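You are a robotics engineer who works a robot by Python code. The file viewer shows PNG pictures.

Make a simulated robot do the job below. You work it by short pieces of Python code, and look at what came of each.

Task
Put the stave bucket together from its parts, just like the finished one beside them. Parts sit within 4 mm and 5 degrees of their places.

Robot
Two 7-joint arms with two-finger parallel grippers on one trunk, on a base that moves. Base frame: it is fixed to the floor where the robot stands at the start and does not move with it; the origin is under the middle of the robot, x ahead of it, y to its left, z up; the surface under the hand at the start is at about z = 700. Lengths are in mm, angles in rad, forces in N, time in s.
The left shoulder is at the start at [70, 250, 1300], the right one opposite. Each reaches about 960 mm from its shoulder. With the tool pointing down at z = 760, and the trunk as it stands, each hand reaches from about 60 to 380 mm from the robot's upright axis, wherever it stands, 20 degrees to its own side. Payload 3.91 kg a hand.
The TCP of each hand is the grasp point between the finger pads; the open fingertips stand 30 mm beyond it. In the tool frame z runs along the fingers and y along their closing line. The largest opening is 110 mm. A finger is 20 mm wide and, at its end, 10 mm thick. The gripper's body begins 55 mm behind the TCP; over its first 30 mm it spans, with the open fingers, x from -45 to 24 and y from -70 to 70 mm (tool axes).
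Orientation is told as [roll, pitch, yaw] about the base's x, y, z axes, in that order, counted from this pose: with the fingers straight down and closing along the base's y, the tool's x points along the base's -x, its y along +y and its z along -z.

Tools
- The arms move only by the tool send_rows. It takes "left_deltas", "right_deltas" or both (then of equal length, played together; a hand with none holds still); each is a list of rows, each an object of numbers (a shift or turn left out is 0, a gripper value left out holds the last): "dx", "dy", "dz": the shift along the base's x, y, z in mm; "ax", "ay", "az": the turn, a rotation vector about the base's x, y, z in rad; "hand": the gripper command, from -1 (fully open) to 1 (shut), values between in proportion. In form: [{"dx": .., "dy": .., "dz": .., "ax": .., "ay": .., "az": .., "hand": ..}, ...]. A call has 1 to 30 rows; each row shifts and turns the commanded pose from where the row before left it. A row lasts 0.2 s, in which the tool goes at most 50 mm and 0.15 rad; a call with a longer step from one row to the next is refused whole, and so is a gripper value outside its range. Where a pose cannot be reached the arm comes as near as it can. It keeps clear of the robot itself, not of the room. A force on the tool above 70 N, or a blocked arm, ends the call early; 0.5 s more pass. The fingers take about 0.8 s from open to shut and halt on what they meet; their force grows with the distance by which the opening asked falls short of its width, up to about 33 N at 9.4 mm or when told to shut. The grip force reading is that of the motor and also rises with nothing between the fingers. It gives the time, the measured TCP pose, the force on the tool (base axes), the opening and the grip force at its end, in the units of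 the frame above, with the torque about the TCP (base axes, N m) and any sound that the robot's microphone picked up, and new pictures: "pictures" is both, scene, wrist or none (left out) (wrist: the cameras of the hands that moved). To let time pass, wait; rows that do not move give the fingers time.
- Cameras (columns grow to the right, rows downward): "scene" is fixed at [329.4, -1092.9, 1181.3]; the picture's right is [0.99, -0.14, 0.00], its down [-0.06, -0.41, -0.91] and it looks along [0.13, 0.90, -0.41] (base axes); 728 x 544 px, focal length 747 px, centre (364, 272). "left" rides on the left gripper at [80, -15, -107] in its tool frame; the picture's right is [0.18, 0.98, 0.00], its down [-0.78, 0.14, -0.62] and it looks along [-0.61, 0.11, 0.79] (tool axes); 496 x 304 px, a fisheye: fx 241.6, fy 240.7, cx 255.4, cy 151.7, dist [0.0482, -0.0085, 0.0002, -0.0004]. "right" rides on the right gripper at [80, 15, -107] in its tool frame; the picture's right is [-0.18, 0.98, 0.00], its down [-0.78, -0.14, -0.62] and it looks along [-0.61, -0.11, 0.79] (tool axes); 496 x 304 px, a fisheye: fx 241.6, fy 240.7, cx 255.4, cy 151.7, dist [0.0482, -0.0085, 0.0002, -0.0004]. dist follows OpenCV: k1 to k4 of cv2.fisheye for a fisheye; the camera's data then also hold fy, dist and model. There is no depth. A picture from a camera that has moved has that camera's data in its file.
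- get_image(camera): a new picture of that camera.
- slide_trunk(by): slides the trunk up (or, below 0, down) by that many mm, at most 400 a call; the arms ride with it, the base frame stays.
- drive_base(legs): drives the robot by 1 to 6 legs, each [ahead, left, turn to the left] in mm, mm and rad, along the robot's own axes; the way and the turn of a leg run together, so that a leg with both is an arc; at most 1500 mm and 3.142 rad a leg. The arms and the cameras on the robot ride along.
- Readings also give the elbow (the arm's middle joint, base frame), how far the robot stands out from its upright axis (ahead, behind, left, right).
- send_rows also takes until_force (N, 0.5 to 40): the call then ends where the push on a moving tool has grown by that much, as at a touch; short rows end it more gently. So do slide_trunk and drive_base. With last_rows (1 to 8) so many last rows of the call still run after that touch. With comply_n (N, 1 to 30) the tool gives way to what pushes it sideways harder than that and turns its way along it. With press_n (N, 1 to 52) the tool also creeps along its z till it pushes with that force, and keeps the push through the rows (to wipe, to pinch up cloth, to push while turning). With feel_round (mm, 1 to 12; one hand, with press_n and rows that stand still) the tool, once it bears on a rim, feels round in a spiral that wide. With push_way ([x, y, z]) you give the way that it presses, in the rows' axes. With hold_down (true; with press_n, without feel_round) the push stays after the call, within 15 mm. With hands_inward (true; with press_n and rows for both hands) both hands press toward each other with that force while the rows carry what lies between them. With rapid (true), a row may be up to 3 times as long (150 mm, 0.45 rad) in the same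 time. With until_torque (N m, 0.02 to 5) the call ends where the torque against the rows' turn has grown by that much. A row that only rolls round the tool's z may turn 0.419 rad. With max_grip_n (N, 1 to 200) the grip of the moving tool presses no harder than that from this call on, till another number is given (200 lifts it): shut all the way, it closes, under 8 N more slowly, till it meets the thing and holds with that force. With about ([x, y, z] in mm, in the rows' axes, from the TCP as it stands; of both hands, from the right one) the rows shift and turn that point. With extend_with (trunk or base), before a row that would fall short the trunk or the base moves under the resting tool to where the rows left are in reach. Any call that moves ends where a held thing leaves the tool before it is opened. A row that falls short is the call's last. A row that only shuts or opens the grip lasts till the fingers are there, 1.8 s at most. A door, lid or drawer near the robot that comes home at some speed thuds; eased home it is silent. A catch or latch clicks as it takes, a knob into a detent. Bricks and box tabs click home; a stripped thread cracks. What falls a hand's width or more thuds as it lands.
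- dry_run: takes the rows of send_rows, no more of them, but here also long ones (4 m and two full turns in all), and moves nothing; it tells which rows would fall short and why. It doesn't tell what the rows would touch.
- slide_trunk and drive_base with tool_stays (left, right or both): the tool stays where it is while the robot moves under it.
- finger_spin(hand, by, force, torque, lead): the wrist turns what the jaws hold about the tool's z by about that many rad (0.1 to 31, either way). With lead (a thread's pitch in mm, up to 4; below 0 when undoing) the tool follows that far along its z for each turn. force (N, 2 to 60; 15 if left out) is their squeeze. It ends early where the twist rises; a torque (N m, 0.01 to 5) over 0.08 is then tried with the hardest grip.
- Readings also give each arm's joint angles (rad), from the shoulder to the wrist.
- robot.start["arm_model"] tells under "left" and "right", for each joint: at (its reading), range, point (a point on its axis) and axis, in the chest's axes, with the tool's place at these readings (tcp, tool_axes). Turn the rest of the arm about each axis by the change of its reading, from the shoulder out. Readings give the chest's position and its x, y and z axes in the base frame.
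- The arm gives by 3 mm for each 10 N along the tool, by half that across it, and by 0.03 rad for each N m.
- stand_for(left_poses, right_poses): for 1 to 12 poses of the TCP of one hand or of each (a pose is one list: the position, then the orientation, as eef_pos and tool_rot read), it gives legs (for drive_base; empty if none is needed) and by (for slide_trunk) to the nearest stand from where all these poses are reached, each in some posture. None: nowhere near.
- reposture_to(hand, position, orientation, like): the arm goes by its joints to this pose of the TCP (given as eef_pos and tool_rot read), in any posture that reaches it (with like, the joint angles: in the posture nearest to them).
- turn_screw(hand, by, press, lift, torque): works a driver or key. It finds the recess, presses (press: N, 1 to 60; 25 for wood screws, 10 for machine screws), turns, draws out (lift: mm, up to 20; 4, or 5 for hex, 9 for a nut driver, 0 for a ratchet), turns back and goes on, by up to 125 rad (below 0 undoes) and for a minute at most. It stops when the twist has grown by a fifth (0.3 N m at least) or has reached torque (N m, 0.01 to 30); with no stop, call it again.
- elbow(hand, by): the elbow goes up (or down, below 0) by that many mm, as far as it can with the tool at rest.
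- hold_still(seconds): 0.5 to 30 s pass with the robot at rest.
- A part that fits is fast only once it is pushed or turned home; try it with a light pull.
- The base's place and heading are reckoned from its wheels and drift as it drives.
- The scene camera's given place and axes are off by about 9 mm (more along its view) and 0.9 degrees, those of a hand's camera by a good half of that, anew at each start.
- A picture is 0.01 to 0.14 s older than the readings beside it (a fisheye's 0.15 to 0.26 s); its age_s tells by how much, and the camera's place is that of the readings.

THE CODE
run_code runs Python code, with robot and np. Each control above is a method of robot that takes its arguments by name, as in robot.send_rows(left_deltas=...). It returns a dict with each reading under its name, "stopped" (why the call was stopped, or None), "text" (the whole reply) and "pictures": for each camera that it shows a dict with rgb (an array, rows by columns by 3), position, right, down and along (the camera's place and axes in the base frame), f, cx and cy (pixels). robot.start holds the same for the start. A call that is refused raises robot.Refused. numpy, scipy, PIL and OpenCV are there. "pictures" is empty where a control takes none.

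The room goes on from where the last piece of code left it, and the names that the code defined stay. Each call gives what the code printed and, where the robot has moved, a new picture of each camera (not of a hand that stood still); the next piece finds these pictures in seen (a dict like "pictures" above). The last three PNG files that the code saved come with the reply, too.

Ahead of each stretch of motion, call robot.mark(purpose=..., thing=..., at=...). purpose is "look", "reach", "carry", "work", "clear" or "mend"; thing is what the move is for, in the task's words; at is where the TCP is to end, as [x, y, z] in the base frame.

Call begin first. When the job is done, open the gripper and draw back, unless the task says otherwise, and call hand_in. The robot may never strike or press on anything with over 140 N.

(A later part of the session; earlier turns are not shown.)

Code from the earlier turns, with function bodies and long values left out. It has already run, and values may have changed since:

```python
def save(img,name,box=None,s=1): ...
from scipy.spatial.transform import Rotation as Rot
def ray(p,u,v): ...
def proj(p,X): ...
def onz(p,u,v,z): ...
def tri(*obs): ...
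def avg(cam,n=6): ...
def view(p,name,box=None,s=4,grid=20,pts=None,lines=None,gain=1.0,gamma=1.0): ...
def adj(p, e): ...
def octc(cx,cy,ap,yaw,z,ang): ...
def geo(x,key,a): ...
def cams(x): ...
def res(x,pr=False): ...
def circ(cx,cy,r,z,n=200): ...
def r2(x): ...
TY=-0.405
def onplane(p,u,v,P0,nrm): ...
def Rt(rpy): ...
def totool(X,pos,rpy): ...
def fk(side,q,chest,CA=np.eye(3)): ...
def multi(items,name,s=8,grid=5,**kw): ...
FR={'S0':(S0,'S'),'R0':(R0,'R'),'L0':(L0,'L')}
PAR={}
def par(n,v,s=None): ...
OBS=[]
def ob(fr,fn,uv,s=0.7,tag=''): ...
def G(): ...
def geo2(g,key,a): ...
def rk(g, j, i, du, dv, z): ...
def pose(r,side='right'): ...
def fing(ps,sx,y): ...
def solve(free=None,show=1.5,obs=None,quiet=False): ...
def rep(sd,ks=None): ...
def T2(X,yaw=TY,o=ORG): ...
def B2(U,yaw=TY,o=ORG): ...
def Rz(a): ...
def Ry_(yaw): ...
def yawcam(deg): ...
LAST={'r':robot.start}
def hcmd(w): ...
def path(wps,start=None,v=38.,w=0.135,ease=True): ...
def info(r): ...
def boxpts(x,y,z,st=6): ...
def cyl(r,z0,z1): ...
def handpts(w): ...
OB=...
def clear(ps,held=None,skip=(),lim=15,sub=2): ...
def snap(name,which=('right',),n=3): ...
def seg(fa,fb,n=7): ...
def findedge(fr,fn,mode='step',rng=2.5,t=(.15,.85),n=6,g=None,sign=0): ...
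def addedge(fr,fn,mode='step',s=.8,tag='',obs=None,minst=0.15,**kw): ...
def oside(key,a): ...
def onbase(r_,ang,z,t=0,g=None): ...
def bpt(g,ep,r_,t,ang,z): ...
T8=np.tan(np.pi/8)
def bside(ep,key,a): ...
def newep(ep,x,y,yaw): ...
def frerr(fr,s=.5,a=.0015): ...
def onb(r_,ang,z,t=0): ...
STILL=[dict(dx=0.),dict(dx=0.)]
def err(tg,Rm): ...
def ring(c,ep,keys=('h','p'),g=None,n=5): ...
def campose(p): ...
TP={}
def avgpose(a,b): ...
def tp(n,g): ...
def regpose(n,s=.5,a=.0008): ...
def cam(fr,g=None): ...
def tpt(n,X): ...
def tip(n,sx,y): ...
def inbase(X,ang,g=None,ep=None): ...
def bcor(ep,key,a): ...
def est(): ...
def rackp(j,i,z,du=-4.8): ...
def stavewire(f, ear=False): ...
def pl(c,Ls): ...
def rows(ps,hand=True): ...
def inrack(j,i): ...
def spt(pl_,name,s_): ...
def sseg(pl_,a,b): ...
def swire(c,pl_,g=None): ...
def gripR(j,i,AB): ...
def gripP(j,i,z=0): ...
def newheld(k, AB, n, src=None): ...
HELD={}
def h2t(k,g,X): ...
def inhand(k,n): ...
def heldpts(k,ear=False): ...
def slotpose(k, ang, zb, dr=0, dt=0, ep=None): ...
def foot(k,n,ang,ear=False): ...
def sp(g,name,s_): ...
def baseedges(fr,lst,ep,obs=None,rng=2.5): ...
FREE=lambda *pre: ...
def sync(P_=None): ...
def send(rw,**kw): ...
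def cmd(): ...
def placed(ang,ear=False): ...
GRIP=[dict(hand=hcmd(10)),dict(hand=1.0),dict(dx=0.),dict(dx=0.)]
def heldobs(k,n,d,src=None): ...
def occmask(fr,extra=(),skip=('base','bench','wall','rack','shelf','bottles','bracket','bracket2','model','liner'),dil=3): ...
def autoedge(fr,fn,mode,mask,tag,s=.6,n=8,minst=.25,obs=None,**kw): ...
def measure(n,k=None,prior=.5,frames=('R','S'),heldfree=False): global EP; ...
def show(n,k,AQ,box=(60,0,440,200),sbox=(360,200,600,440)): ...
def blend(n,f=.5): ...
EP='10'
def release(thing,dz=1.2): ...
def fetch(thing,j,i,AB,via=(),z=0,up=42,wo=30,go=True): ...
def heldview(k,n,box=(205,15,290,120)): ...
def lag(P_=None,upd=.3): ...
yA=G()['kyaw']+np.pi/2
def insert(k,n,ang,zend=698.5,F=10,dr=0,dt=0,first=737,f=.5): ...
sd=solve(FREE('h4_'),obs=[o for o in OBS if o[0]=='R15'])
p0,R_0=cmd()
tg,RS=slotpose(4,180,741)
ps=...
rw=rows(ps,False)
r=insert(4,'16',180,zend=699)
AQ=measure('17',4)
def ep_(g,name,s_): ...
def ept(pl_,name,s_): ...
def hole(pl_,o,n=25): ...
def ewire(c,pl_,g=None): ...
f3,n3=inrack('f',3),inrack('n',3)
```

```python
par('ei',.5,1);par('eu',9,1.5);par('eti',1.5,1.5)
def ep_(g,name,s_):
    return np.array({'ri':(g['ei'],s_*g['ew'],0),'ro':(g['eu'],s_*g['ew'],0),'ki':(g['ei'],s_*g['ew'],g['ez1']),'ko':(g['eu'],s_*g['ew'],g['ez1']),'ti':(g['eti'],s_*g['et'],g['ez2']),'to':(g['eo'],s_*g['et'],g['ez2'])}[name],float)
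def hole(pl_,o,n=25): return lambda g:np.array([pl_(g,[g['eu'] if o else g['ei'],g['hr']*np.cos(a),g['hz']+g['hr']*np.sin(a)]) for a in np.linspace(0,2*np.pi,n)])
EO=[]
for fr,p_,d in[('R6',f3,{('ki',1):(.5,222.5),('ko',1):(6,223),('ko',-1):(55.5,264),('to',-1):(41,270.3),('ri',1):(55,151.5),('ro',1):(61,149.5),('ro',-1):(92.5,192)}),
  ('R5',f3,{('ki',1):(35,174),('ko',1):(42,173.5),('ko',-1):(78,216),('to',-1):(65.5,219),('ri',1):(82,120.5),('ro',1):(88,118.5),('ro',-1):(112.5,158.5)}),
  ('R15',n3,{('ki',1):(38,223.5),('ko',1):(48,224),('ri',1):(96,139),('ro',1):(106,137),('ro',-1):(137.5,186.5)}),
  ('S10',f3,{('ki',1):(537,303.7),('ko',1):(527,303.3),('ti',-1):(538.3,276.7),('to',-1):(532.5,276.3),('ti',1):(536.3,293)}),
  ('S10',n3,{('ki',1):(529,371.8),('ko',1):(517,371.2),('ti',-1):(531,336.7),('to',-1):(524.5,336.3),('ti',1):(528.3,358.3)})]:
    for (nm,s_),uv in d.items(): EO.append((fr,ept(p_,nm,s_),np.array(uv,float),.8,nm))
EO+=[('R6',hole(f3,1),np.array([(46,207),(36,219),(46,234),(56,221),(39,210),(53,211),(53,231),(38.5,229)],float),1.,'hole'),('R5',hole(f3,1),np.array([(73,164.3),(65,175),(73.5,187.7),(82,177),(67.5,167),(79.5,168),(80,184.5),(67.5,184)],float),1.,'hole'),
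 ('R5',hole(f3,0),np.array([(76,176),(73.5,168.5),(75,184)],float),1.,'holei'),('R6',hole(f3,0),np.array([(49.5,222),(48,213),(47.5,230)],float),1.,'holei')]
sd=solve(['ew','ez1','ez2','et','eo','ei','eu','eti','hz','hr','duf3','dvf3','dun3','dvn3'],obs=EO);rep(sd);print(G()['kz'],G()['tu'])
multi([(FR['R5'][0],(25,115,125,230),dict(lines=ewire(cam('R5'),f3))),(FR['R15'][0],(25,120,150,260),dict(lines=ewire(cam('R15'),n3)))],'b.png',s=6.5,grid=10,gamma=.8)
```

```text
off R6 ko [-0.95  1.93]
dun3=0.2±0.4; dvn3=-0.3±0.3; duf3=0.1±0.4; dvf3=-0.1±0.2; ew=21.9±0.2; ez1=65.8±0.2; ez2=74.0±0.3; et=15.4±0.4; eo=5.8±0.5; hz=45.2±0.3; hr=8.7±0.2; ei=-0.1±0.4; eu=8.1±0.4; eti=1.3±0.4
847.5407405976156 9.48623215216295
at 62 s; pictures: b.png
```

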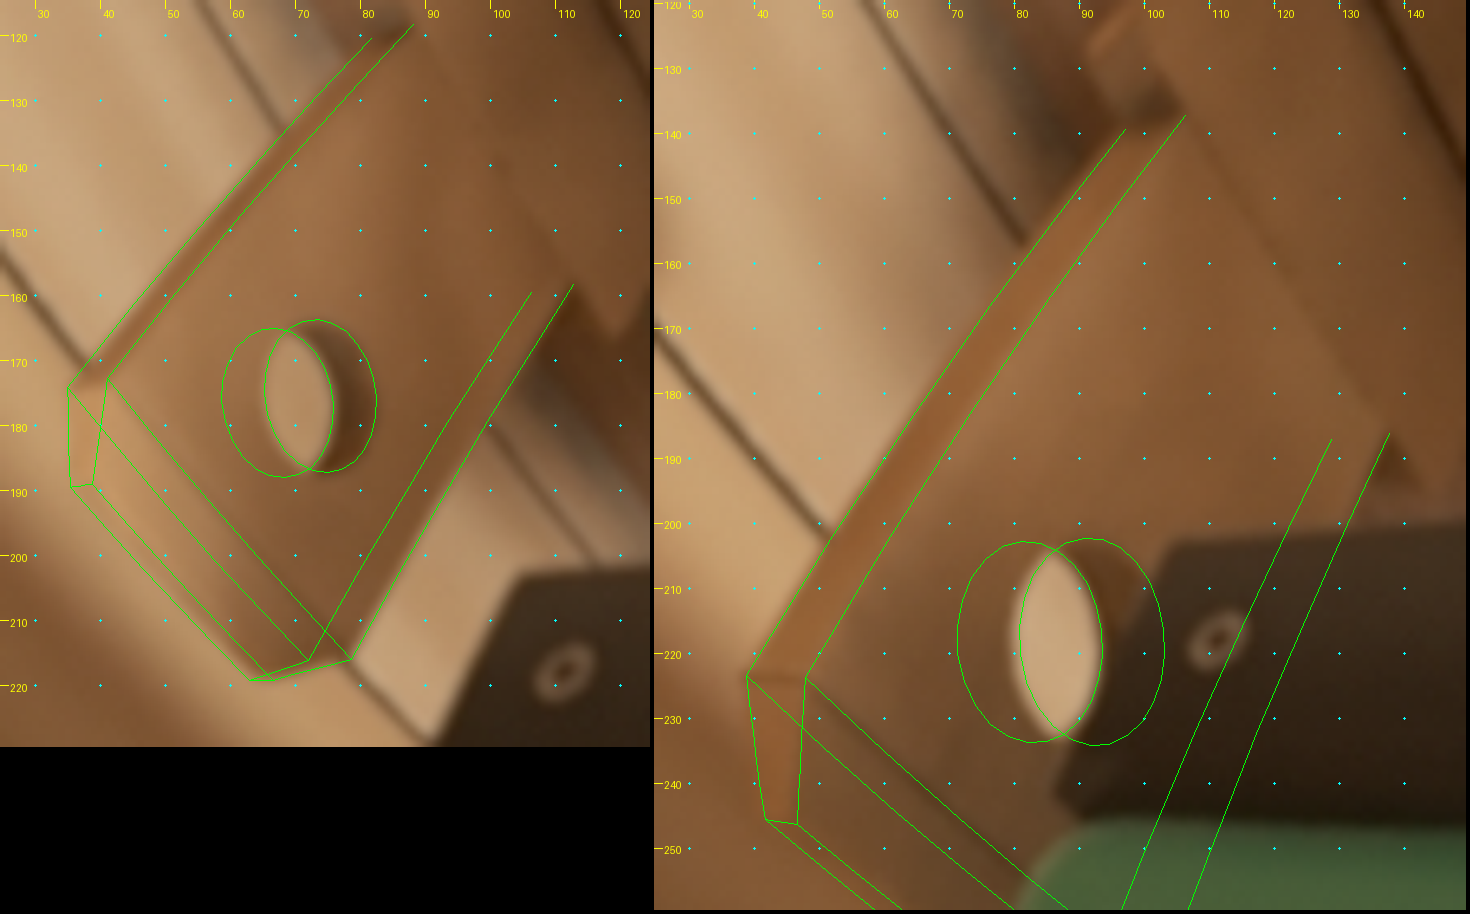

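```python
HC={}
def h2t(k,g,X):
    sg=1 if HELD[k]=='A' else -1;oc,zc=HC.get(k,(g['tu']/2,0))
    Y=np.array([sg*X[1],sg*(X[0]-oc),-(X[2]-zc)]);e=np.array([g[f'h{k}_{i}'] for i in range(6)])
    return Rot.from_rotvec(e[3:]).apply(Y)+e[:3]
def newheld(k,AB,n,src,ear=False):
    HELD[k]=AB;g=G()
    if ear: HC[k]=(g['eu']/2,40.)
    oc,zc=HC.get(k,(g['tu']/2,0))
    for i,s_ in enumerate([1.2,.3,1.2,.006,.008,.006]): par(f'h{k}_{i}',0,s_)
    P_,Rm=tp(n,g);X=Rm.T@(src(g,[oc,0,zc])-P_);e=Rot.from_matrix(Rm.T@Ry_(g['kyaw']+(np.pi/2 if AB=='A' else -np.pi/2))).as_rotvec()
    par(f'h{k}_0',X[0],1.);par(f'h{k}_2',X[2],1.);par(f'h{k}_4',e[1],.005)
def heldpts(k):
    g=G();Pn=boxpts((0,11.3),(-34,34),(-141,0),8)
    if k in HC: Pn=np.r_[Pn,boxpts((0,8),(-22,22),(0,74),8)]
    return np.array([h2t(k,g,X) for X in Pn])
for j in 'nf': c=T2(inrack(j,3)(G(),[4,0,37]));OB[j+'3ear']=(c,[4.2,22,37.5],0)
def earP(j): g=G();return inrack(j,3)(g,[g['eu']/2,0,40])
placed(180)
p0,R_0=cmd();p0=p0+[0,0,2];tg=earP('f');RG=gripR('f',3,'A');LAST['w']=22
ps=path([(p0+[0,0,42],R_0,22,24),(B2([-40,-25,892]),R_0,32),(B2([36,-80,890]),RG,32),(tg+Rz(TY)@[0,48,0],RG,32,28),(tg,RG,24,22)],start=(p0,R_0),w=.145)
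clear(ps,lim=15);rw=rows(ps);print(robot.dry_run(right_deltas=rw)['text'],T2(tg))
```

```text
rows 11 near: {('fing', 's180'): (3.0, 1), ('body', 'shelf'): (7.1, 9), ('fing', 'f3'): (10.9, 11), ('fing', 'f3ear'): (7.7, 11)}
every row is in reach [  44.78 -157.59  887.54]
at 62 s; pictures: scene
```

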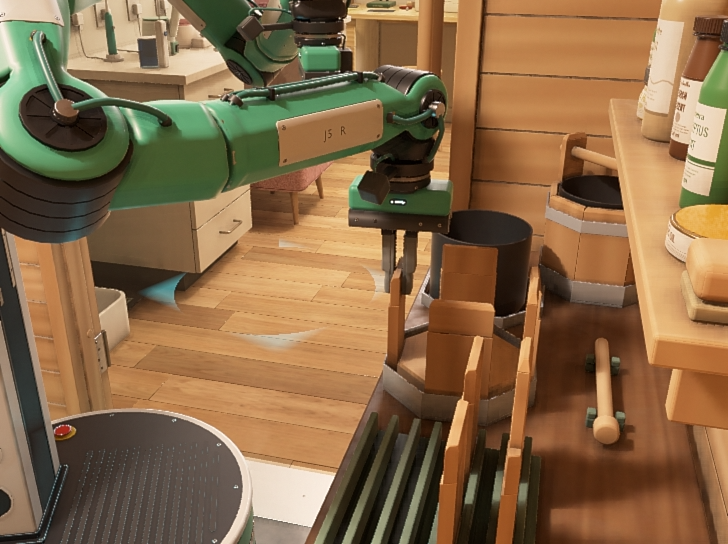

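```python
release('stave 4',dz=2)
robot.mark(purpose='reach',thing='first ear stave',at=[float(x) for x in tg])
r=send(rw+GRIP);info(r);err(tg,RG)
snap('18',('right','scene'));regpose('18');lag(TP['18'])
newheld(5,'A','18',f3,ear=True)
def heldview(k,n,box=(205,15,290,190),s=8):
    c=cam('R'+n);ln=swire(c,inhand(k,n));i=0 if HELD[k]=='A' else 1;ln=[ln[i]]
    if k in HC: ln.append(ewire(c,inhand(k,n))[i])
    multi([(FR['R'+n][0],box),(FR['R'+n][0],box,dict(lines=ln))],'a.png',s=s,grid=10,gamma=.8)
heldview(5,'18')
```

```text
t 66.5 stop: None | pos [ 558.  -552.2  886.7] uv [  45.4  -156.91] rot [-0.004, -0.003, 1.171] F [-0.6, -0.9, -0.3] M [0.01, -0.03, -0.01] w 8.7 gf 32.7
   q [0.464, 1.0, -0.513, 1.412, 1.068, -1.508, -1.04] elbow [185.6, -581.1, 1110.0] chest [1.2, -0.3, 1301.3] {}
   err tool-axes [-0.68 -0.62  0.84] mrad [ 4.   -3.   -1.03]
   actual-commanded (bench axes) [ 0.83  0.13 -1.22] mrad [ 3.28 -3.62 -0.58]
at 67 s; pictures: scene, right, a.png
```

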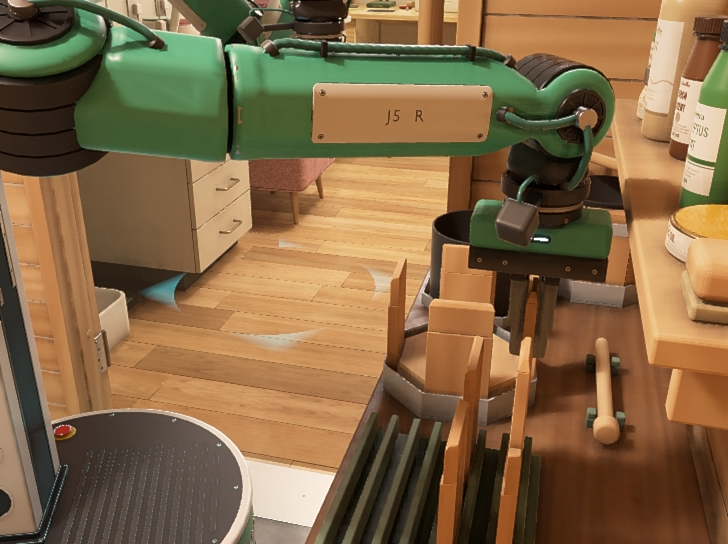

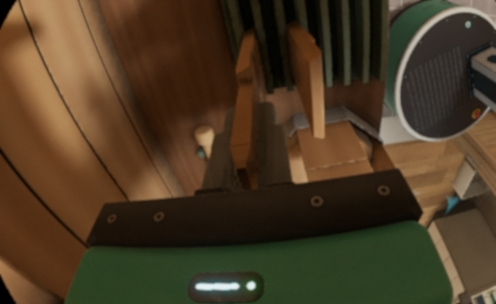

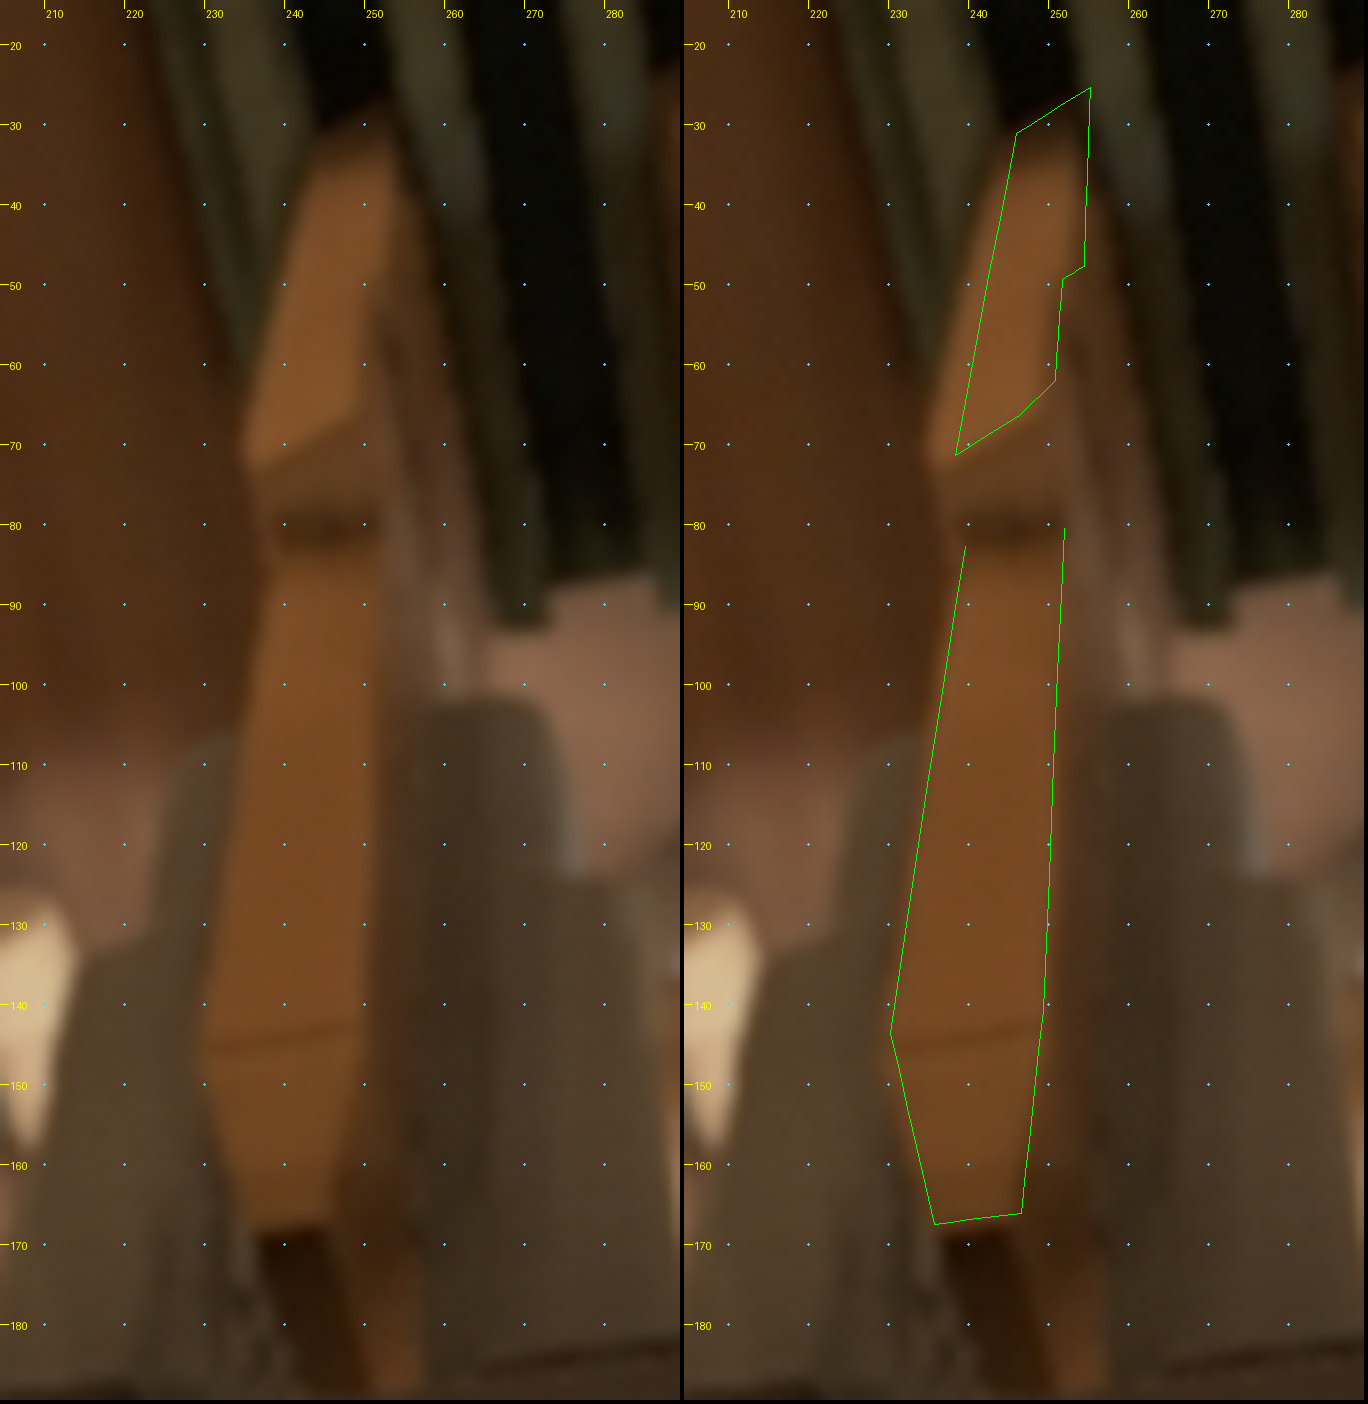

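```python
par('ei',.9,.3);par('eu',9.5,.3);par('eti',2.8,1);par('eo',7,1);HC[5]=(5.2,40.)
def earobs(k,n,d):
    s_=1 if HELD[k]=='A' else -1
    for nm,uv in d.items():
        if nm=='ut': ob('R'+n,lambda g:inhand(k,n)(g,[g['tu'],s_*(g['sw']/2+g['tu']*T8),0]),uv,.8,'hut')
        else: ob('R'+n,ept(inhand(k,n),nm,s_),uv,.8,'h'+nm)
earobs(5,'18',{'ki':(230,146),'ko':(249.7,142.5),'ti':(236,168.7),'to':(245.5,167.5),'ut':(249.3,65.5)});heldobs(5,'18',{'it':(236.5,73),'ob':(253,26),'ib':(244,31.5)})
sd=solve(FREE('h5_')+['eti','eo','ez1','ez2'],obs=[o for o in OBS if o[0]=='R18']+EO[:0]);rep(sd)
for k,v in(('ez1',65.8),('ez2',74.2)): PAR[k][0]=v;PAR[k][1]=v;PAR[k][2]=.4
sd=solve(FREE('h5_')+['eti','eo','ez1','ez2'],obs=[o for o in OBS if o[0]=='R18']);rep(sd)
del OB['f3'],OB['f3ear']
p0,R_0=cmd();tg,RS=slotpose(5,45,743,dr=3);t1,_=slotpose(5,45,858,dr=13);t2,_=slotpose(5,45,765,dr=12)
ps=path([(p0+[0,0,20],R_0,None,14),(p0+[0,0,42],R_0,None,24),(B2([32,-135,1010]),Ry_(yA-.12),None,36),(B2([20,-95,1044]),Ry_(yA-.45)),(B2([5,10,1048]),Ry_(yA-1.55)),(t1,RS),(t2,RS,None,30),(tg,RS,None,14)],start=(p0,R_0),w=.145)
clear(ps,heldpts(5),lim=20);rw=rows(ps,False);print(robot.dry_run(right_deltas=rw)['text'],T2(tg))
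```

```text
ez1=66.4±0.9; ez2=74.0±0.9; eo=6.5±0.4; eti=2.5±0.4; h5_0=-0.4±0.4; h5_1=-0.1±0.2; h5_2=-1.3±0.9; h5_3=0.0042±0.0030; h5_4=0.0043±0.0033; h5_5=-0.0009±0.0056
ez1=66.0±0.4; ez2=74.0±0.4; eo=6.5±0.4; eti=2.5±0.4; h5_0=-0.5±0.4; h5_1=-0.2±0.2; h5_2=-1.4±0.7; h5_3=0.0039±0.0029; h5_4=0.0048±0.0031; h5_5=-0.0010±0.0056
rows 26 near: {('body', 'shelf'): (6.9, 2), ('held', 'bench'): (10.8, 1), ('held', 'rack'): (-15.4, 1), ('held', 'f2'): (9.1, 7), ('held', 's0'): (-4.4, 26), ('held', 's90'): (-4.0, 26), ('held', 'base'): (10.3, 26)}
every row is in reach [ 19.47  86.6  923.93]
at 67 s; pictures: scene
```

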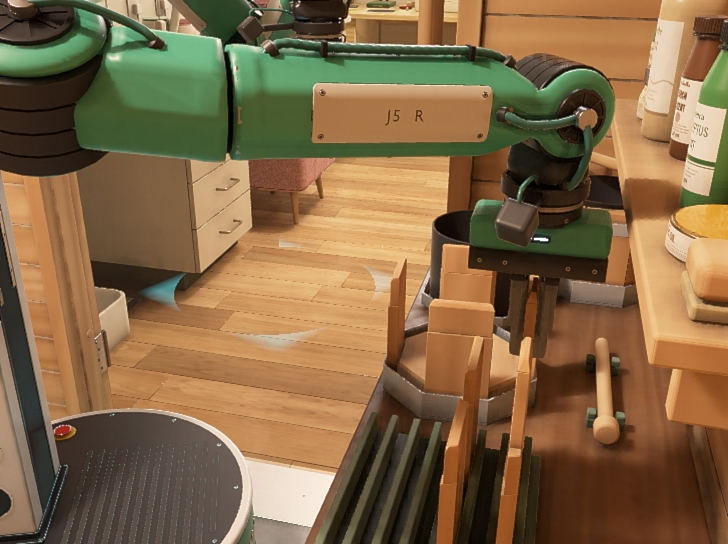

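```python
tg,RS=slotpose(5,45,743,dr=6)
ps=path([(p0+[0,0,20],R_0,None,14),(p0+[0,0,42],R_0,None,24),(B2([37,-138,1012]),Ry_(yA-.08),None,36),(B2([25,-95,1045]),Ry_(yA-.42)),(B2([5,10,1048]),Ry_(yA-1.55)),(t1,RS),(t2,RS,None,30),(tg,RS,None,14)],start=(p0,R_0),w=.145)
clear(ps,heldpts(5),lim=20);rw=rows(ps,False)
robot.mark(purpose='carry',thing='first ear stave',at=[float(x) for x in slotpose(5,45,702)[0]])
r=send(rw+STILL);info(r)
snap('19',('right','scene'));regpose('19');lag(TP['19'])
AQ=measure('19',5);foot(5,'19',45)
def inslot(ang):
    nm=f's{ang}'
    if nm+'_r' not in PAR:
        for k,v,s_ in(('r',73.,.4),('t',0,.7),('lean',0,.012),('z',843.3,.5)): par(f'{nm}_{k}',v,s_)
    def f(g,X,ep=EP):
        X=np.array(X,float);h=X[2]+g['sl']-15
        return bpt(g,ep,g[nm+'_r']+X[0]+g[nm+'_lean']*h,g[nm+'_t']+X[1],ang,g[nm+'_z']+X[2])
    return f
c=cam('R19')
view(FR['R19'][0],'a.png',(150,0,300,180),8,grid=10,gamma=.75)
view(FR['R19'][0],'b.png',(60,0,330,200),5.5,grid=10,gamma=.75,lines=swire(c,inhand(5,'19'))[:1]+swire(c,inslot(90))+swire(c,inslot(0))+swire(c,inslot(180))+swire(c,inslot(270)),pts=AQ['R'])
c=cam('S19');view(FR['S19'][0],'c.png',(360,170,580,430),5,grid=10,lines=swire(c,inhand(5,'19'))+swire(c,inslot(90))+swire(c,inslot(0))+swire(c,inslot(180))+swire(c,inslot(270)))
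```

```text
rows 26 near: {('body', 'shelf'): (6.9, 2), ('held', 'bench'): (10.8, 1), ('held', 'rack'): (-15.3, 1), ('held', 'f2'): (14.0, 7), ('held', 's0'): (-3.2, 26), ('held', 's90'): (-1.9, 26), ('held', 'base'): (10.3, 26)}
t 72.2 stop: None | pos [ 630.3 -316.2  925.1] uv [18.86 88.49] rot [0.002, -0.005, -1.122] F [0.8, 0.8, -0.9] M [-0.02, 0.03, -0.02] w 8.7 gf 33.0
   q [0.862, 0.735, -0.96, 1.496, 1.054, -1.609, 1.71] elbow [311.0, -507.7, 1108.1] chest [2.5, -0.4, 1301.6] {}
   actual-commanded (bench axes) [-1.5  -1.21  1.21] mrad [-2.7   0.67 -5.24]
base [-33.54  24.43] yaw 4.26 moved [-0.4  -0.14] pose fix [ 0.71 -0.04 -0.17]
foot/top in slot axes (r,t,z): [[77.8, 29.2, 744.0], [77.5, -29.8, 744.1], [78.0, -0.1, 886.3]]
at 72 s; pictures: scene, right, a.png, b.png, c.png
```

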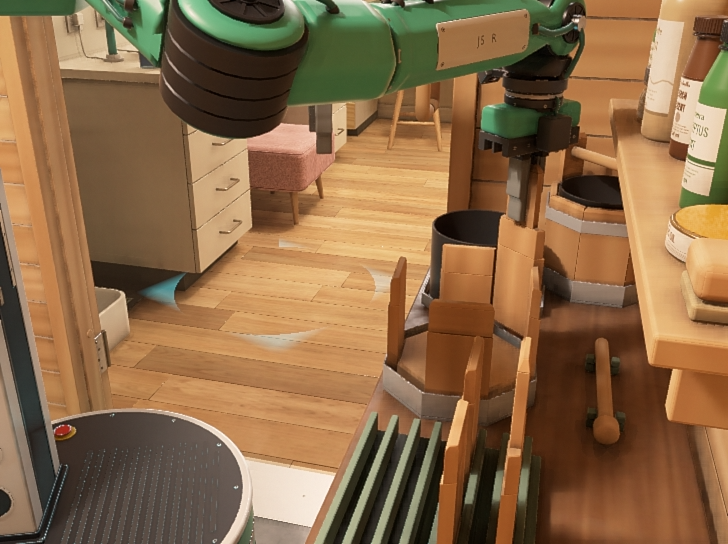

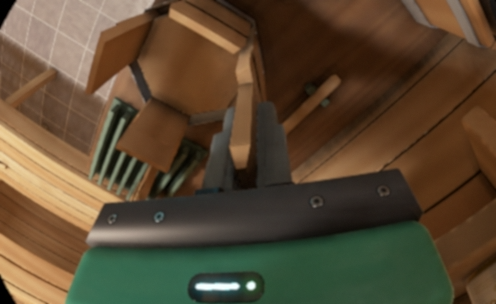

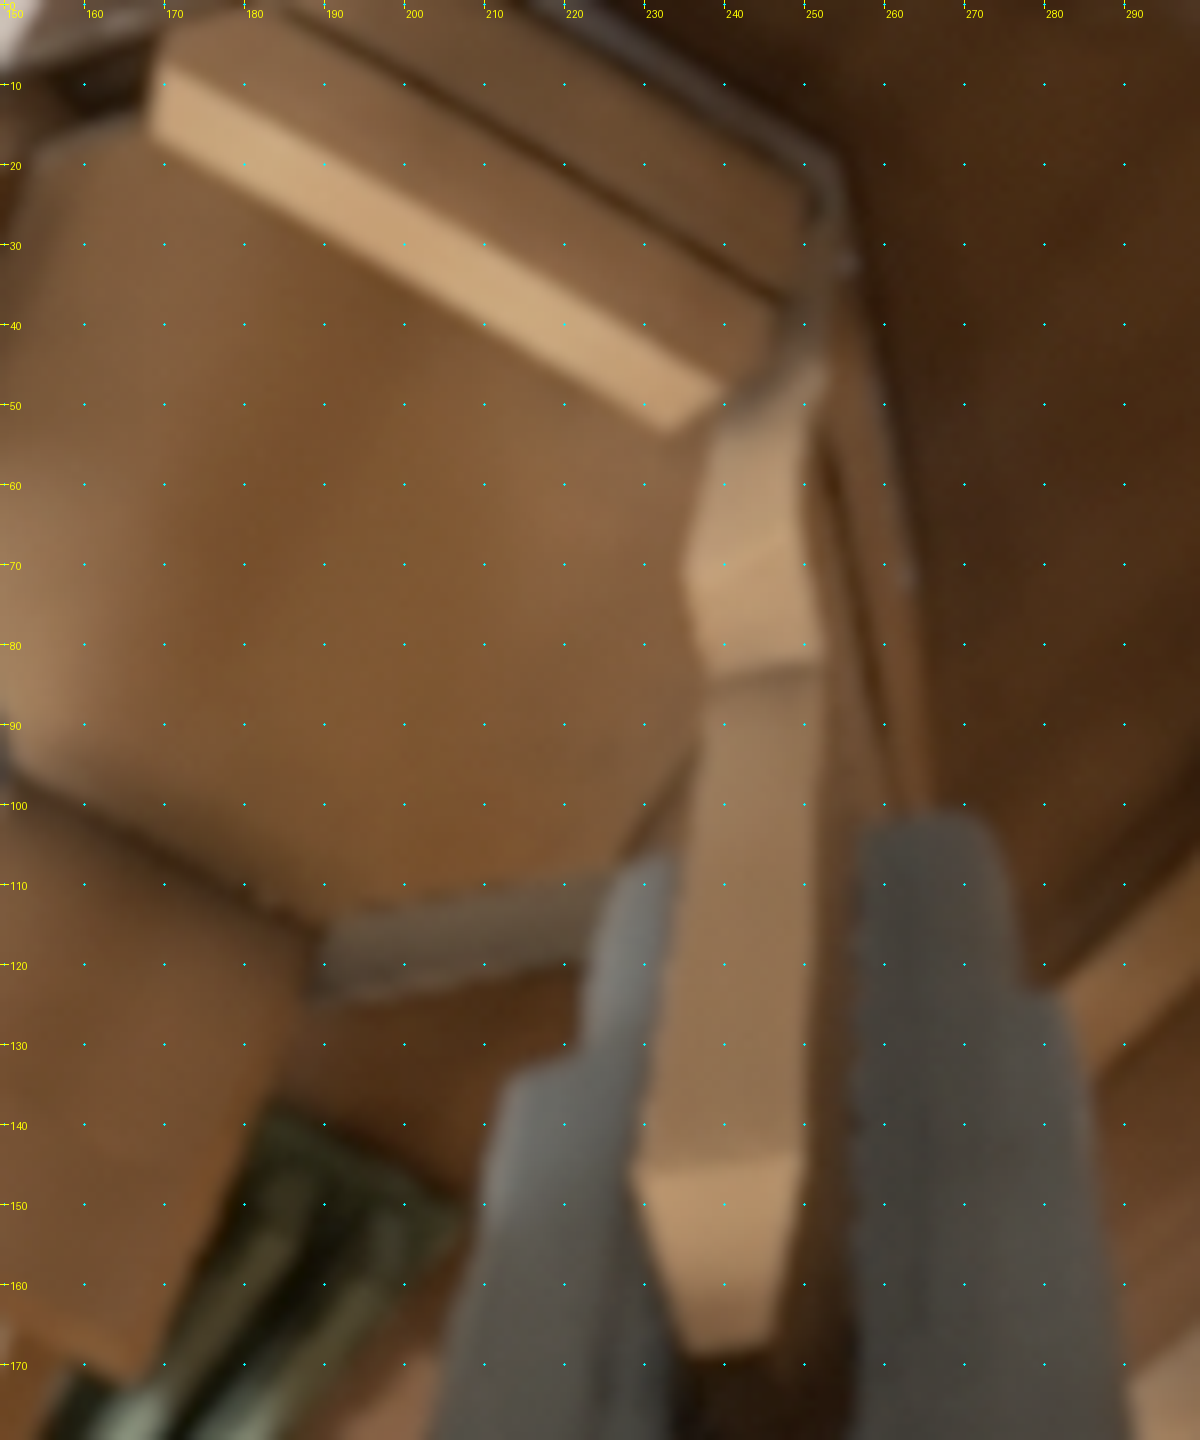

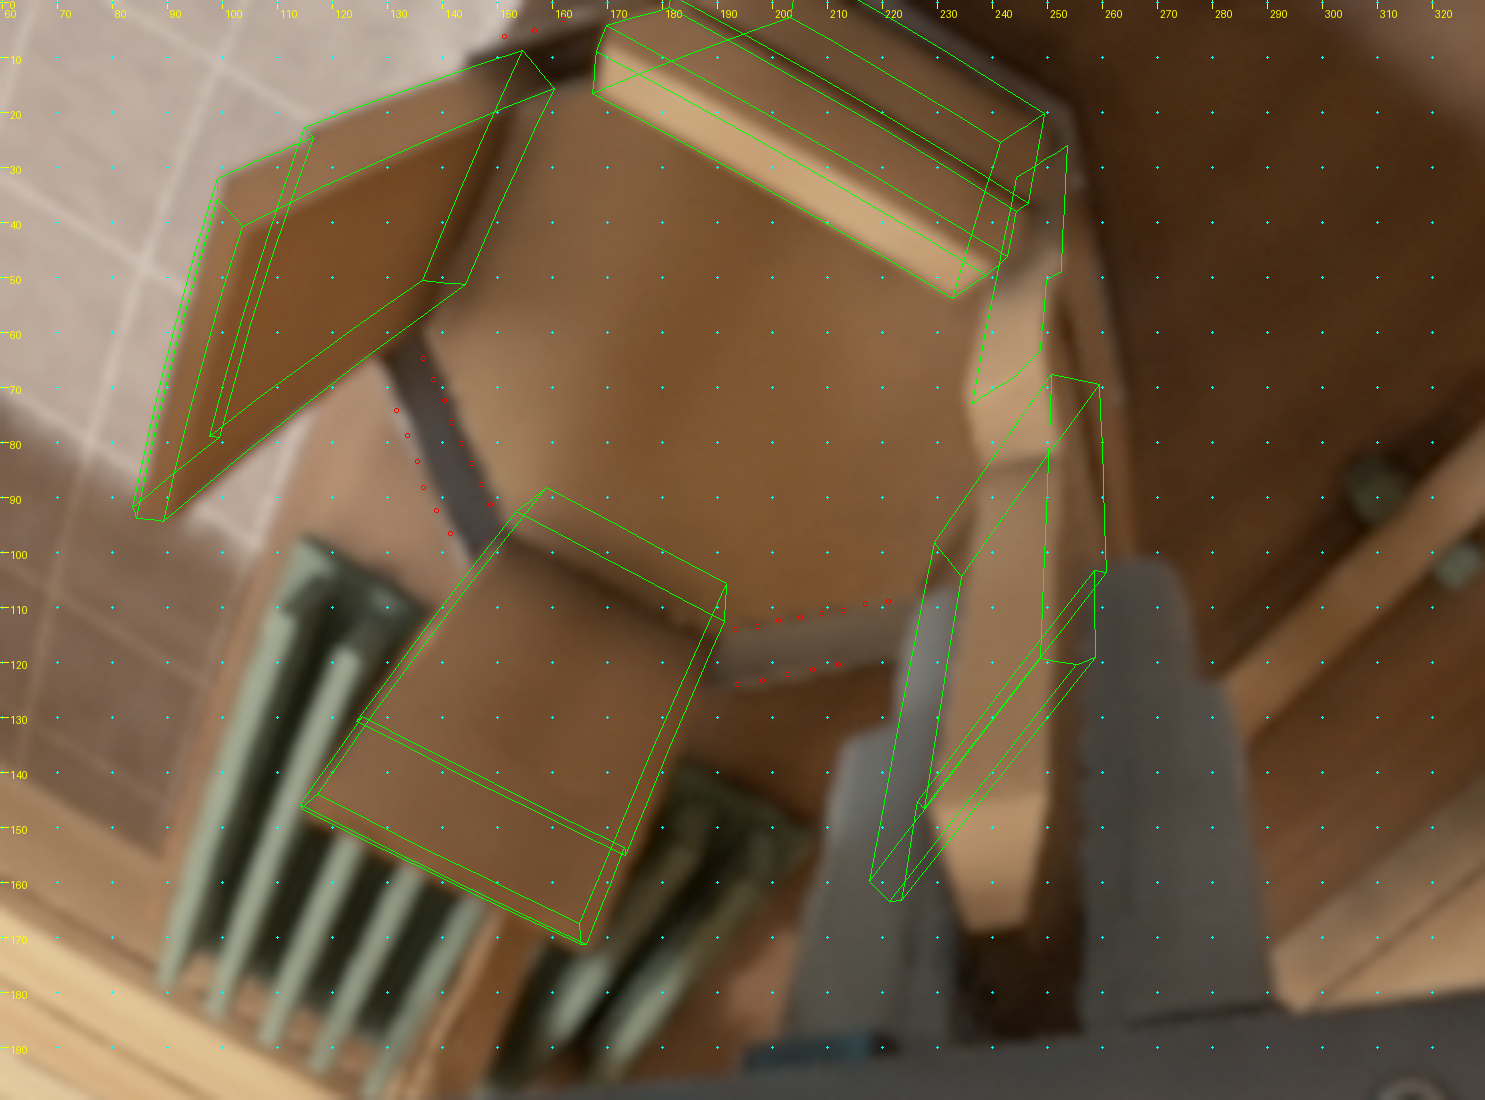

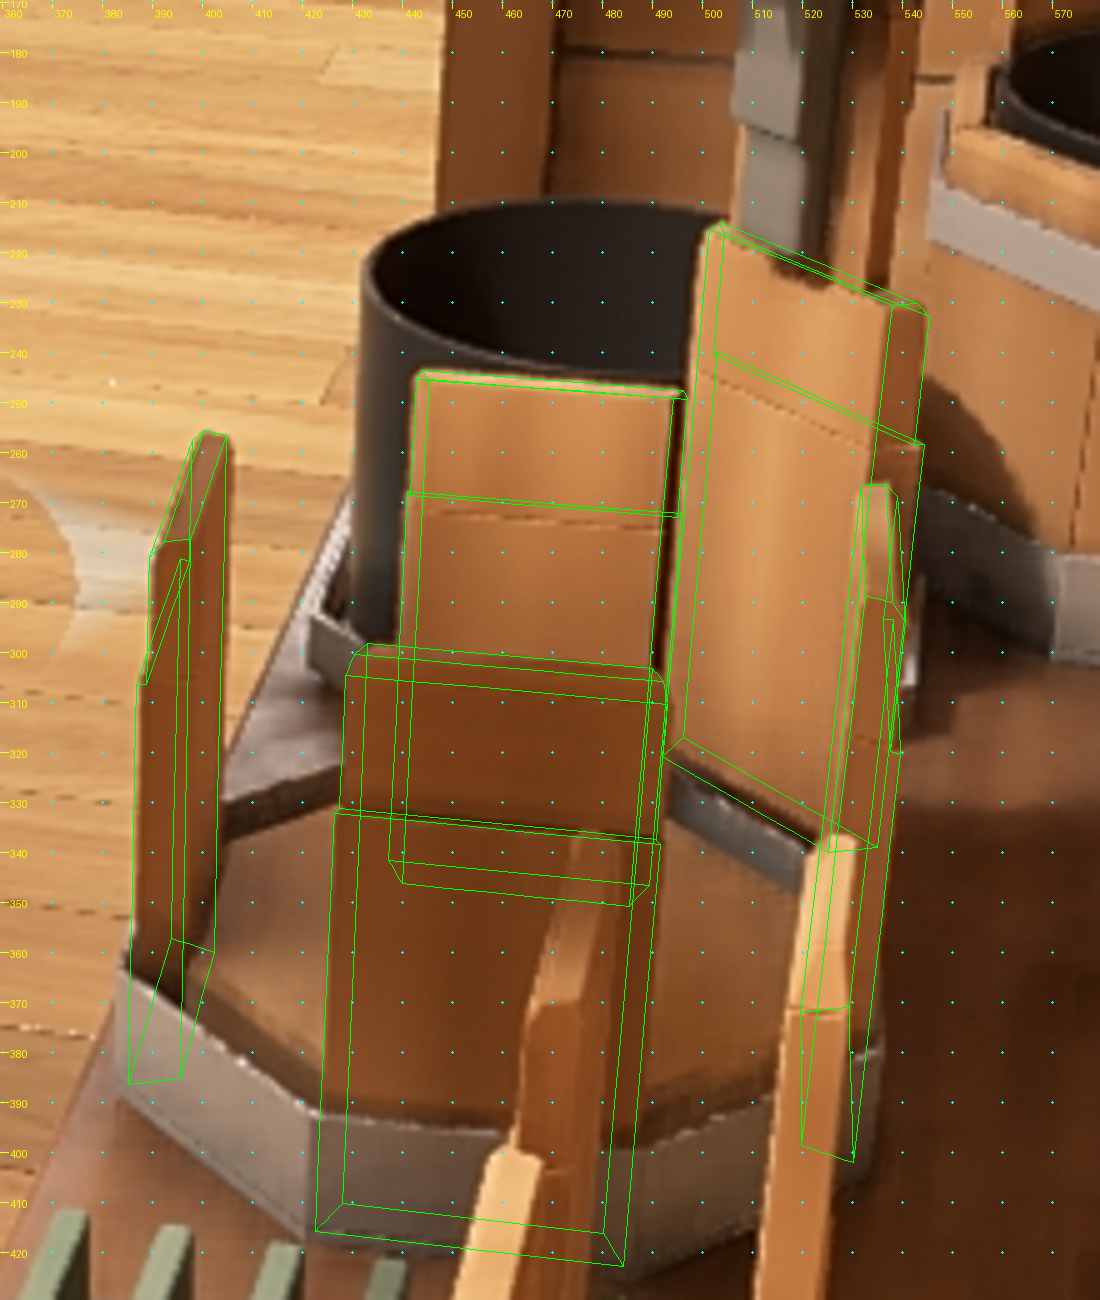

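```python
RIN=73.1
r=insert(5,'19',45,zend=699,first=739,F=9)
snap('20',('right','scene'));regpose('20');lag(TP['20'],0)
AQ=measure('20',5);foot(5,'20',45)
def showall(n,k,angs,ears=()):
    c=cam('R'+n);W=lambda c:sum([swire(c,inslot(a)) for a in angs],[])+sum([ewire(c,inslot(a)) for a in ears],[])
    ln=[swire(c,inhand(k,n))[0 if HELD[k]=='A' else 1]] if k else []
    view(FR['R'+n][0],'a.png',(60,0,440,200),4.2,grid=10,gamma=.75,lines=ln+W(c))
    c=cam('S'+n);multi([(FR['S'+n][0],(370,170,570,430)),(FR['S'+n][0],(370,170,570,430),dict(lines=(swire(c,inhand(k,n)) if k else [])+W(c)))],'b.png',s=3.9,grid=20)
showall('20',5,(0,90,180,270))
```

```text
t 74.8 stop: None | pos [ 627.4 -317.6  879.6] uv [16.75 86.06] rot [0.0, -0.005, -1.12] F [-0.9, -1.4, 3.6] M [0.01, 0.09, 0.01] w 8.7 gf 33.6
   q [0.81, 0.716, -0.972, 1.443, 1.018, -1.538, 1.686] elbow [305.2, -498.6, 1090.8] chest [2.0, -0.2, 1301.8] {}
foot now [ 73.42   1.62 698.7 ] F slot axes [-1.42 -0.86  3.6 ]
   actual-commanded (bench axes) [-0.05  1.    1.  ] mrad [-4.74  3.41 -5.92]
base [-33.82  24.49] yaw 4.3 moved [-0.24  0.17] pose fix [ 0.33 -1.12  0.56]
foot/top in slot axes (r,t,z): [[73.4, 28.8, 700.2], [73.1, -30.2, 700.3], [73.9, -0.7, 842.5]]
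at 75 s; pictures: scene, right, a.png, b.png
```

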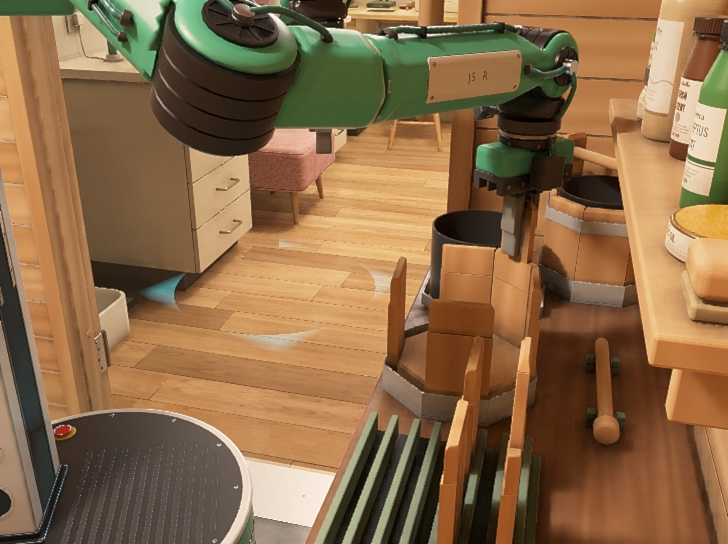

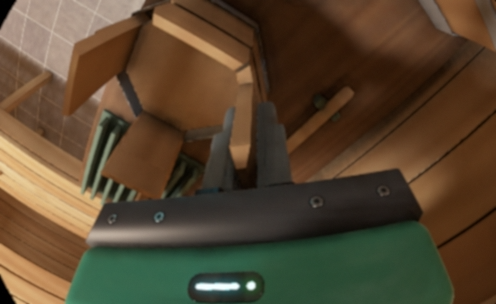

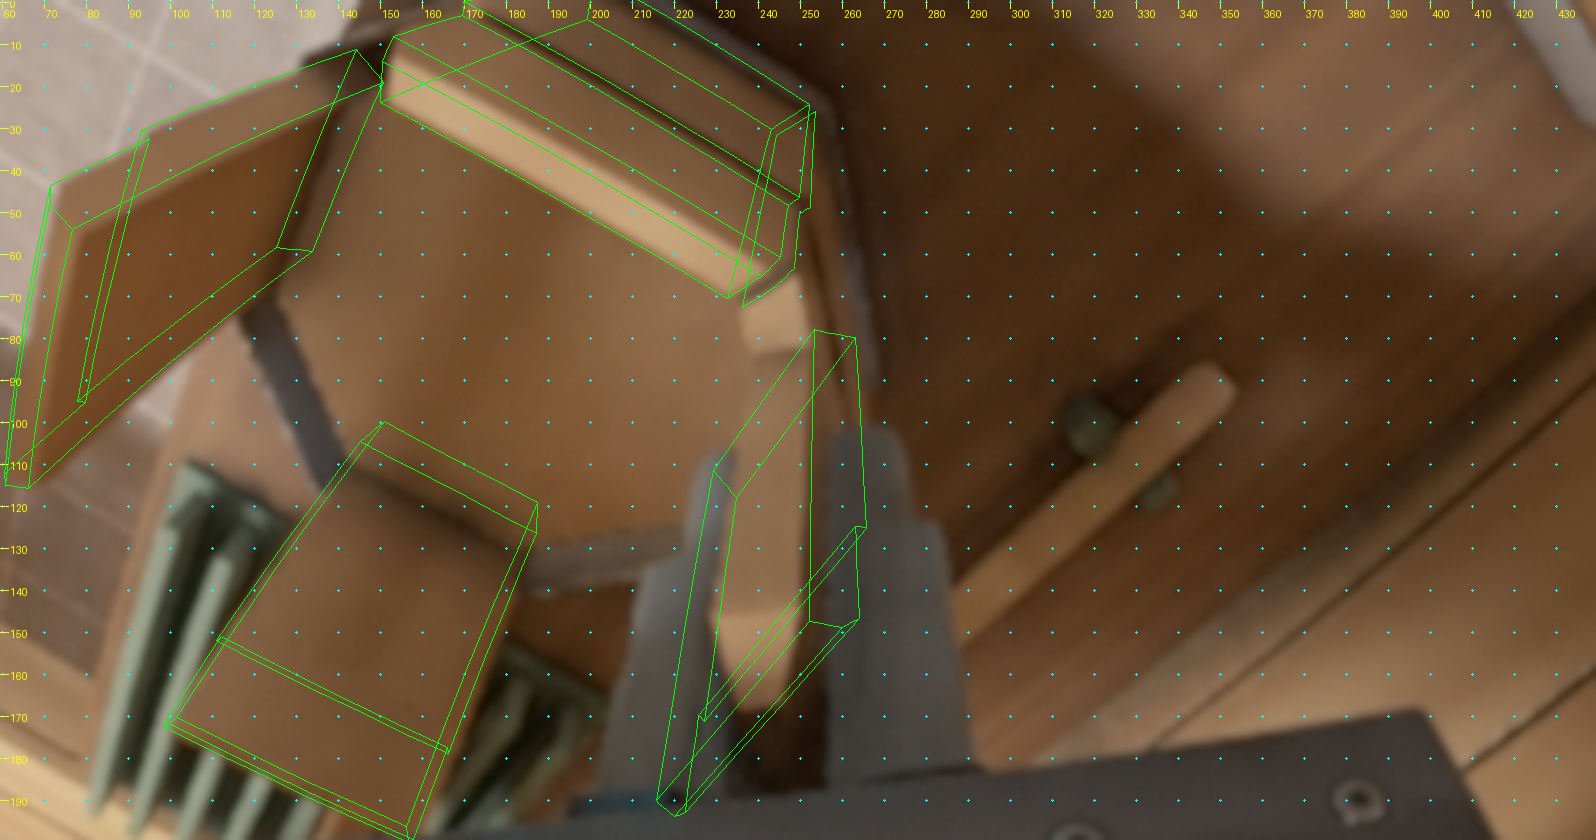

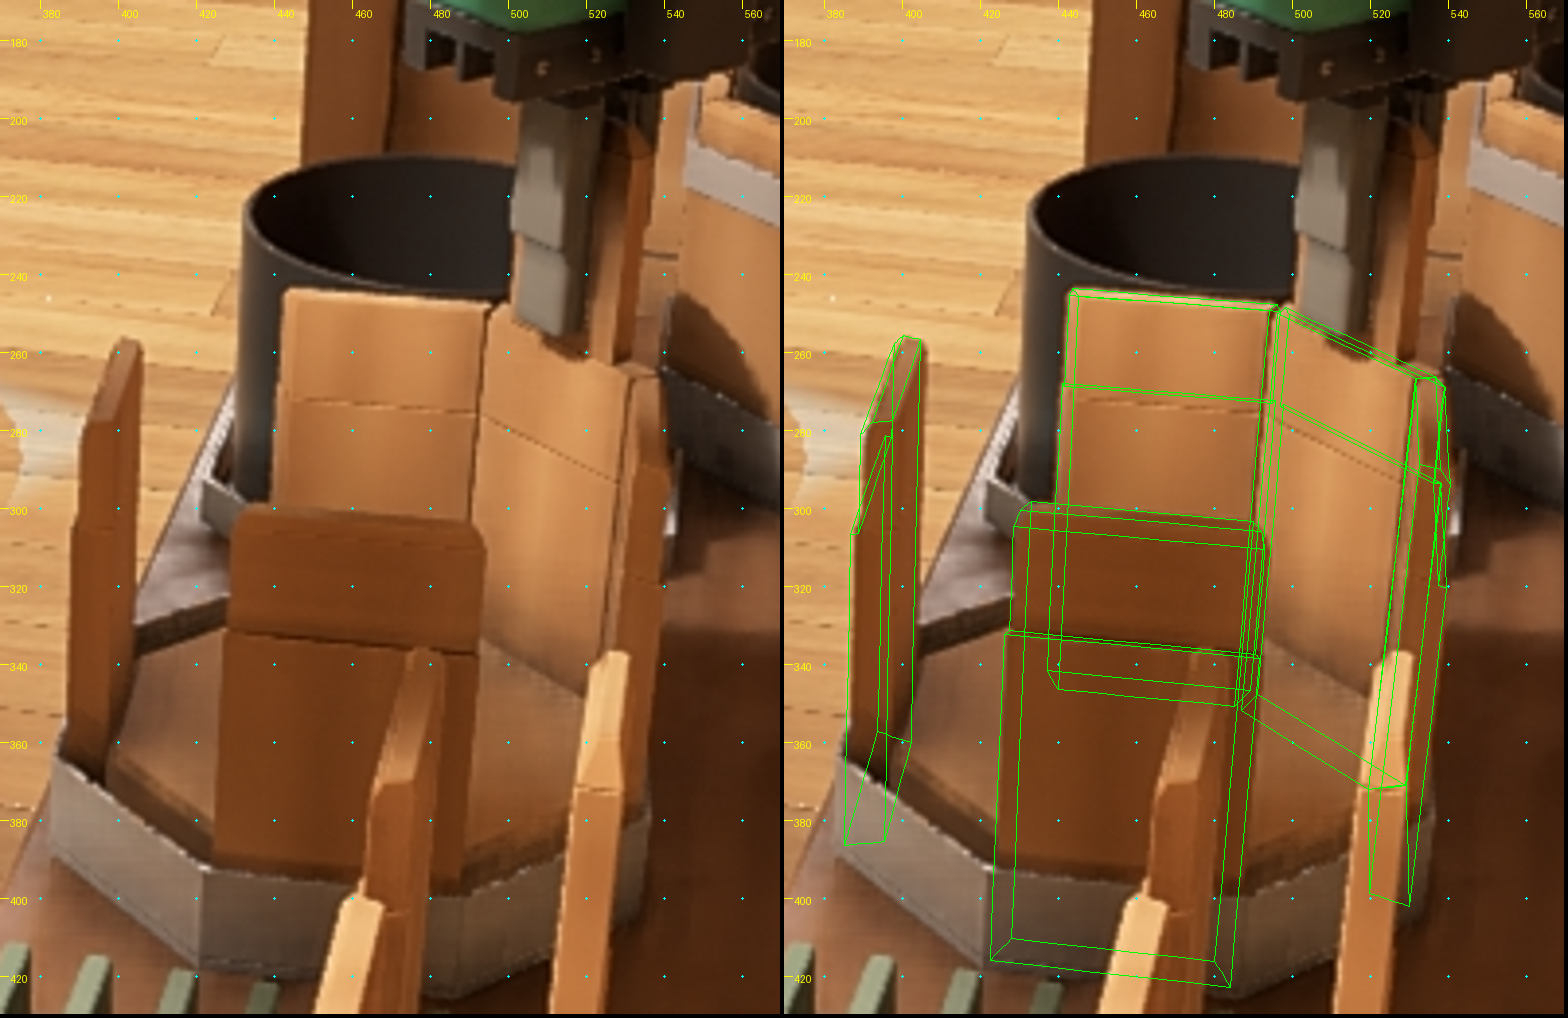

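```python
def placed(ang,ear=False):
    g=G();OB[f's{ang}']=(T2(bpt(g,EP,78.8,0,ang,773)),[5.7,31,70.5],g['byaw'+EP]+np.radians(ang)-TY)
    if ear: OB[f's{ang}ear']=(T2(bpt(g,EP,78.3,0,ang,880)),[4.4,22,37.5],g['byaw'+EP]+np.radians(ang)-TY)
for a in(0,90,180,270): placed(a)
placed(45,True)
def earP(j): g=G();return inrack(j,3)(g,[5.2,0,40])
p0,R_0=cmd();p0=p0+[0,0,1.5];tg=earP('n');RG=gripR('n',3,'B');LAST['w']=22
ps=path([(p0+[0,0,76],R_0,22,30),(B2([16,30,962]),Ry_(yawcam(128)),32),(B2([36,-170,902]),RG,32),(tg+Rz(TY)@[0,48,0],RG,32,28),(tg,RG,24,22)],start=(p0,R_0),w=.145)
clear(ps,lim=15);rw=rows(ps);d=robot.dry_run(right_deltas=rw)['text'];print(d,T2(tg))
if 'every row' in d:
    release('first ear stave',dz=1.5)
    robot.mark(purpose='reach',thing='second ear stave',at=[float(x) for x in tg])
    r=send(rw+GRIP);info(r);err(tg,RG)
    snap('21',('right','scene'));regpose('21');lag(TP['21'])
    def newheld(k,AB,n,src,ear=False):
        HELD[k]=AB;g=G()
        if ear: HC[k]=(5.2,40.)
        oc,zc=HC.get(k,(g['tu']/2,0))
        for i,s_ in enumerate([1.2,.3,1.2,.006,.008,.006]): par(f'h{k}_{i}',0,s_)
        P_,Rm=tp(n,g);X=Rm.T@(src(g,[oc,0,zc])-P_);e=Rot.from_matrix(Rm.T@Ry_(g['kyaw']+(np.pi/2 if AB=='A' else -np.pi/2))).as_rotvec()
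        par(f'h{k}_0',X[0],1.);par(f'h{k}_2',X[2],1.);par(f'h{k}_4',e[1],.005)
    newheld(6,'B','21',n3,ear=True);heldview(6,'21')
```

```text
rows 15 near: {('fing', 's45ear'): (5.8, 3), ('body', 'shelf'): (7.7, 13), ('fing', 'n3'): (11.1, 15), ('fing', 'n3ear'): (6.6, 15)}
every row is in reach [  44.16 -266.54  887.54]
t 79.9 stop: None | pos [ 513.  -652.9  885.1] uv [  43.71 -267.19] rot [-0.004, 0.003, -1.976] F [-0.3, -0.6, 1.0] M [-0.04, -0.01, -0.02] w 8.7 gf 33.4
   q [0.511, 1.218, -0.728, 1.297, 1.323, -1.314, 1.941] elbow [155.4, -620.7, 1176.6] chest [2.4, -1.0, 1301.3] {}
   err tool-axes [-0.65 -0.45  2.44] mrad [3.99 3.01 4.37]
   actual-commanded (bench axes) [ 0.38 -0.47 -1.85] mrad [ 4.28  3.12 -3.85]
at 80 s; pictures: scene, right, a.png
```

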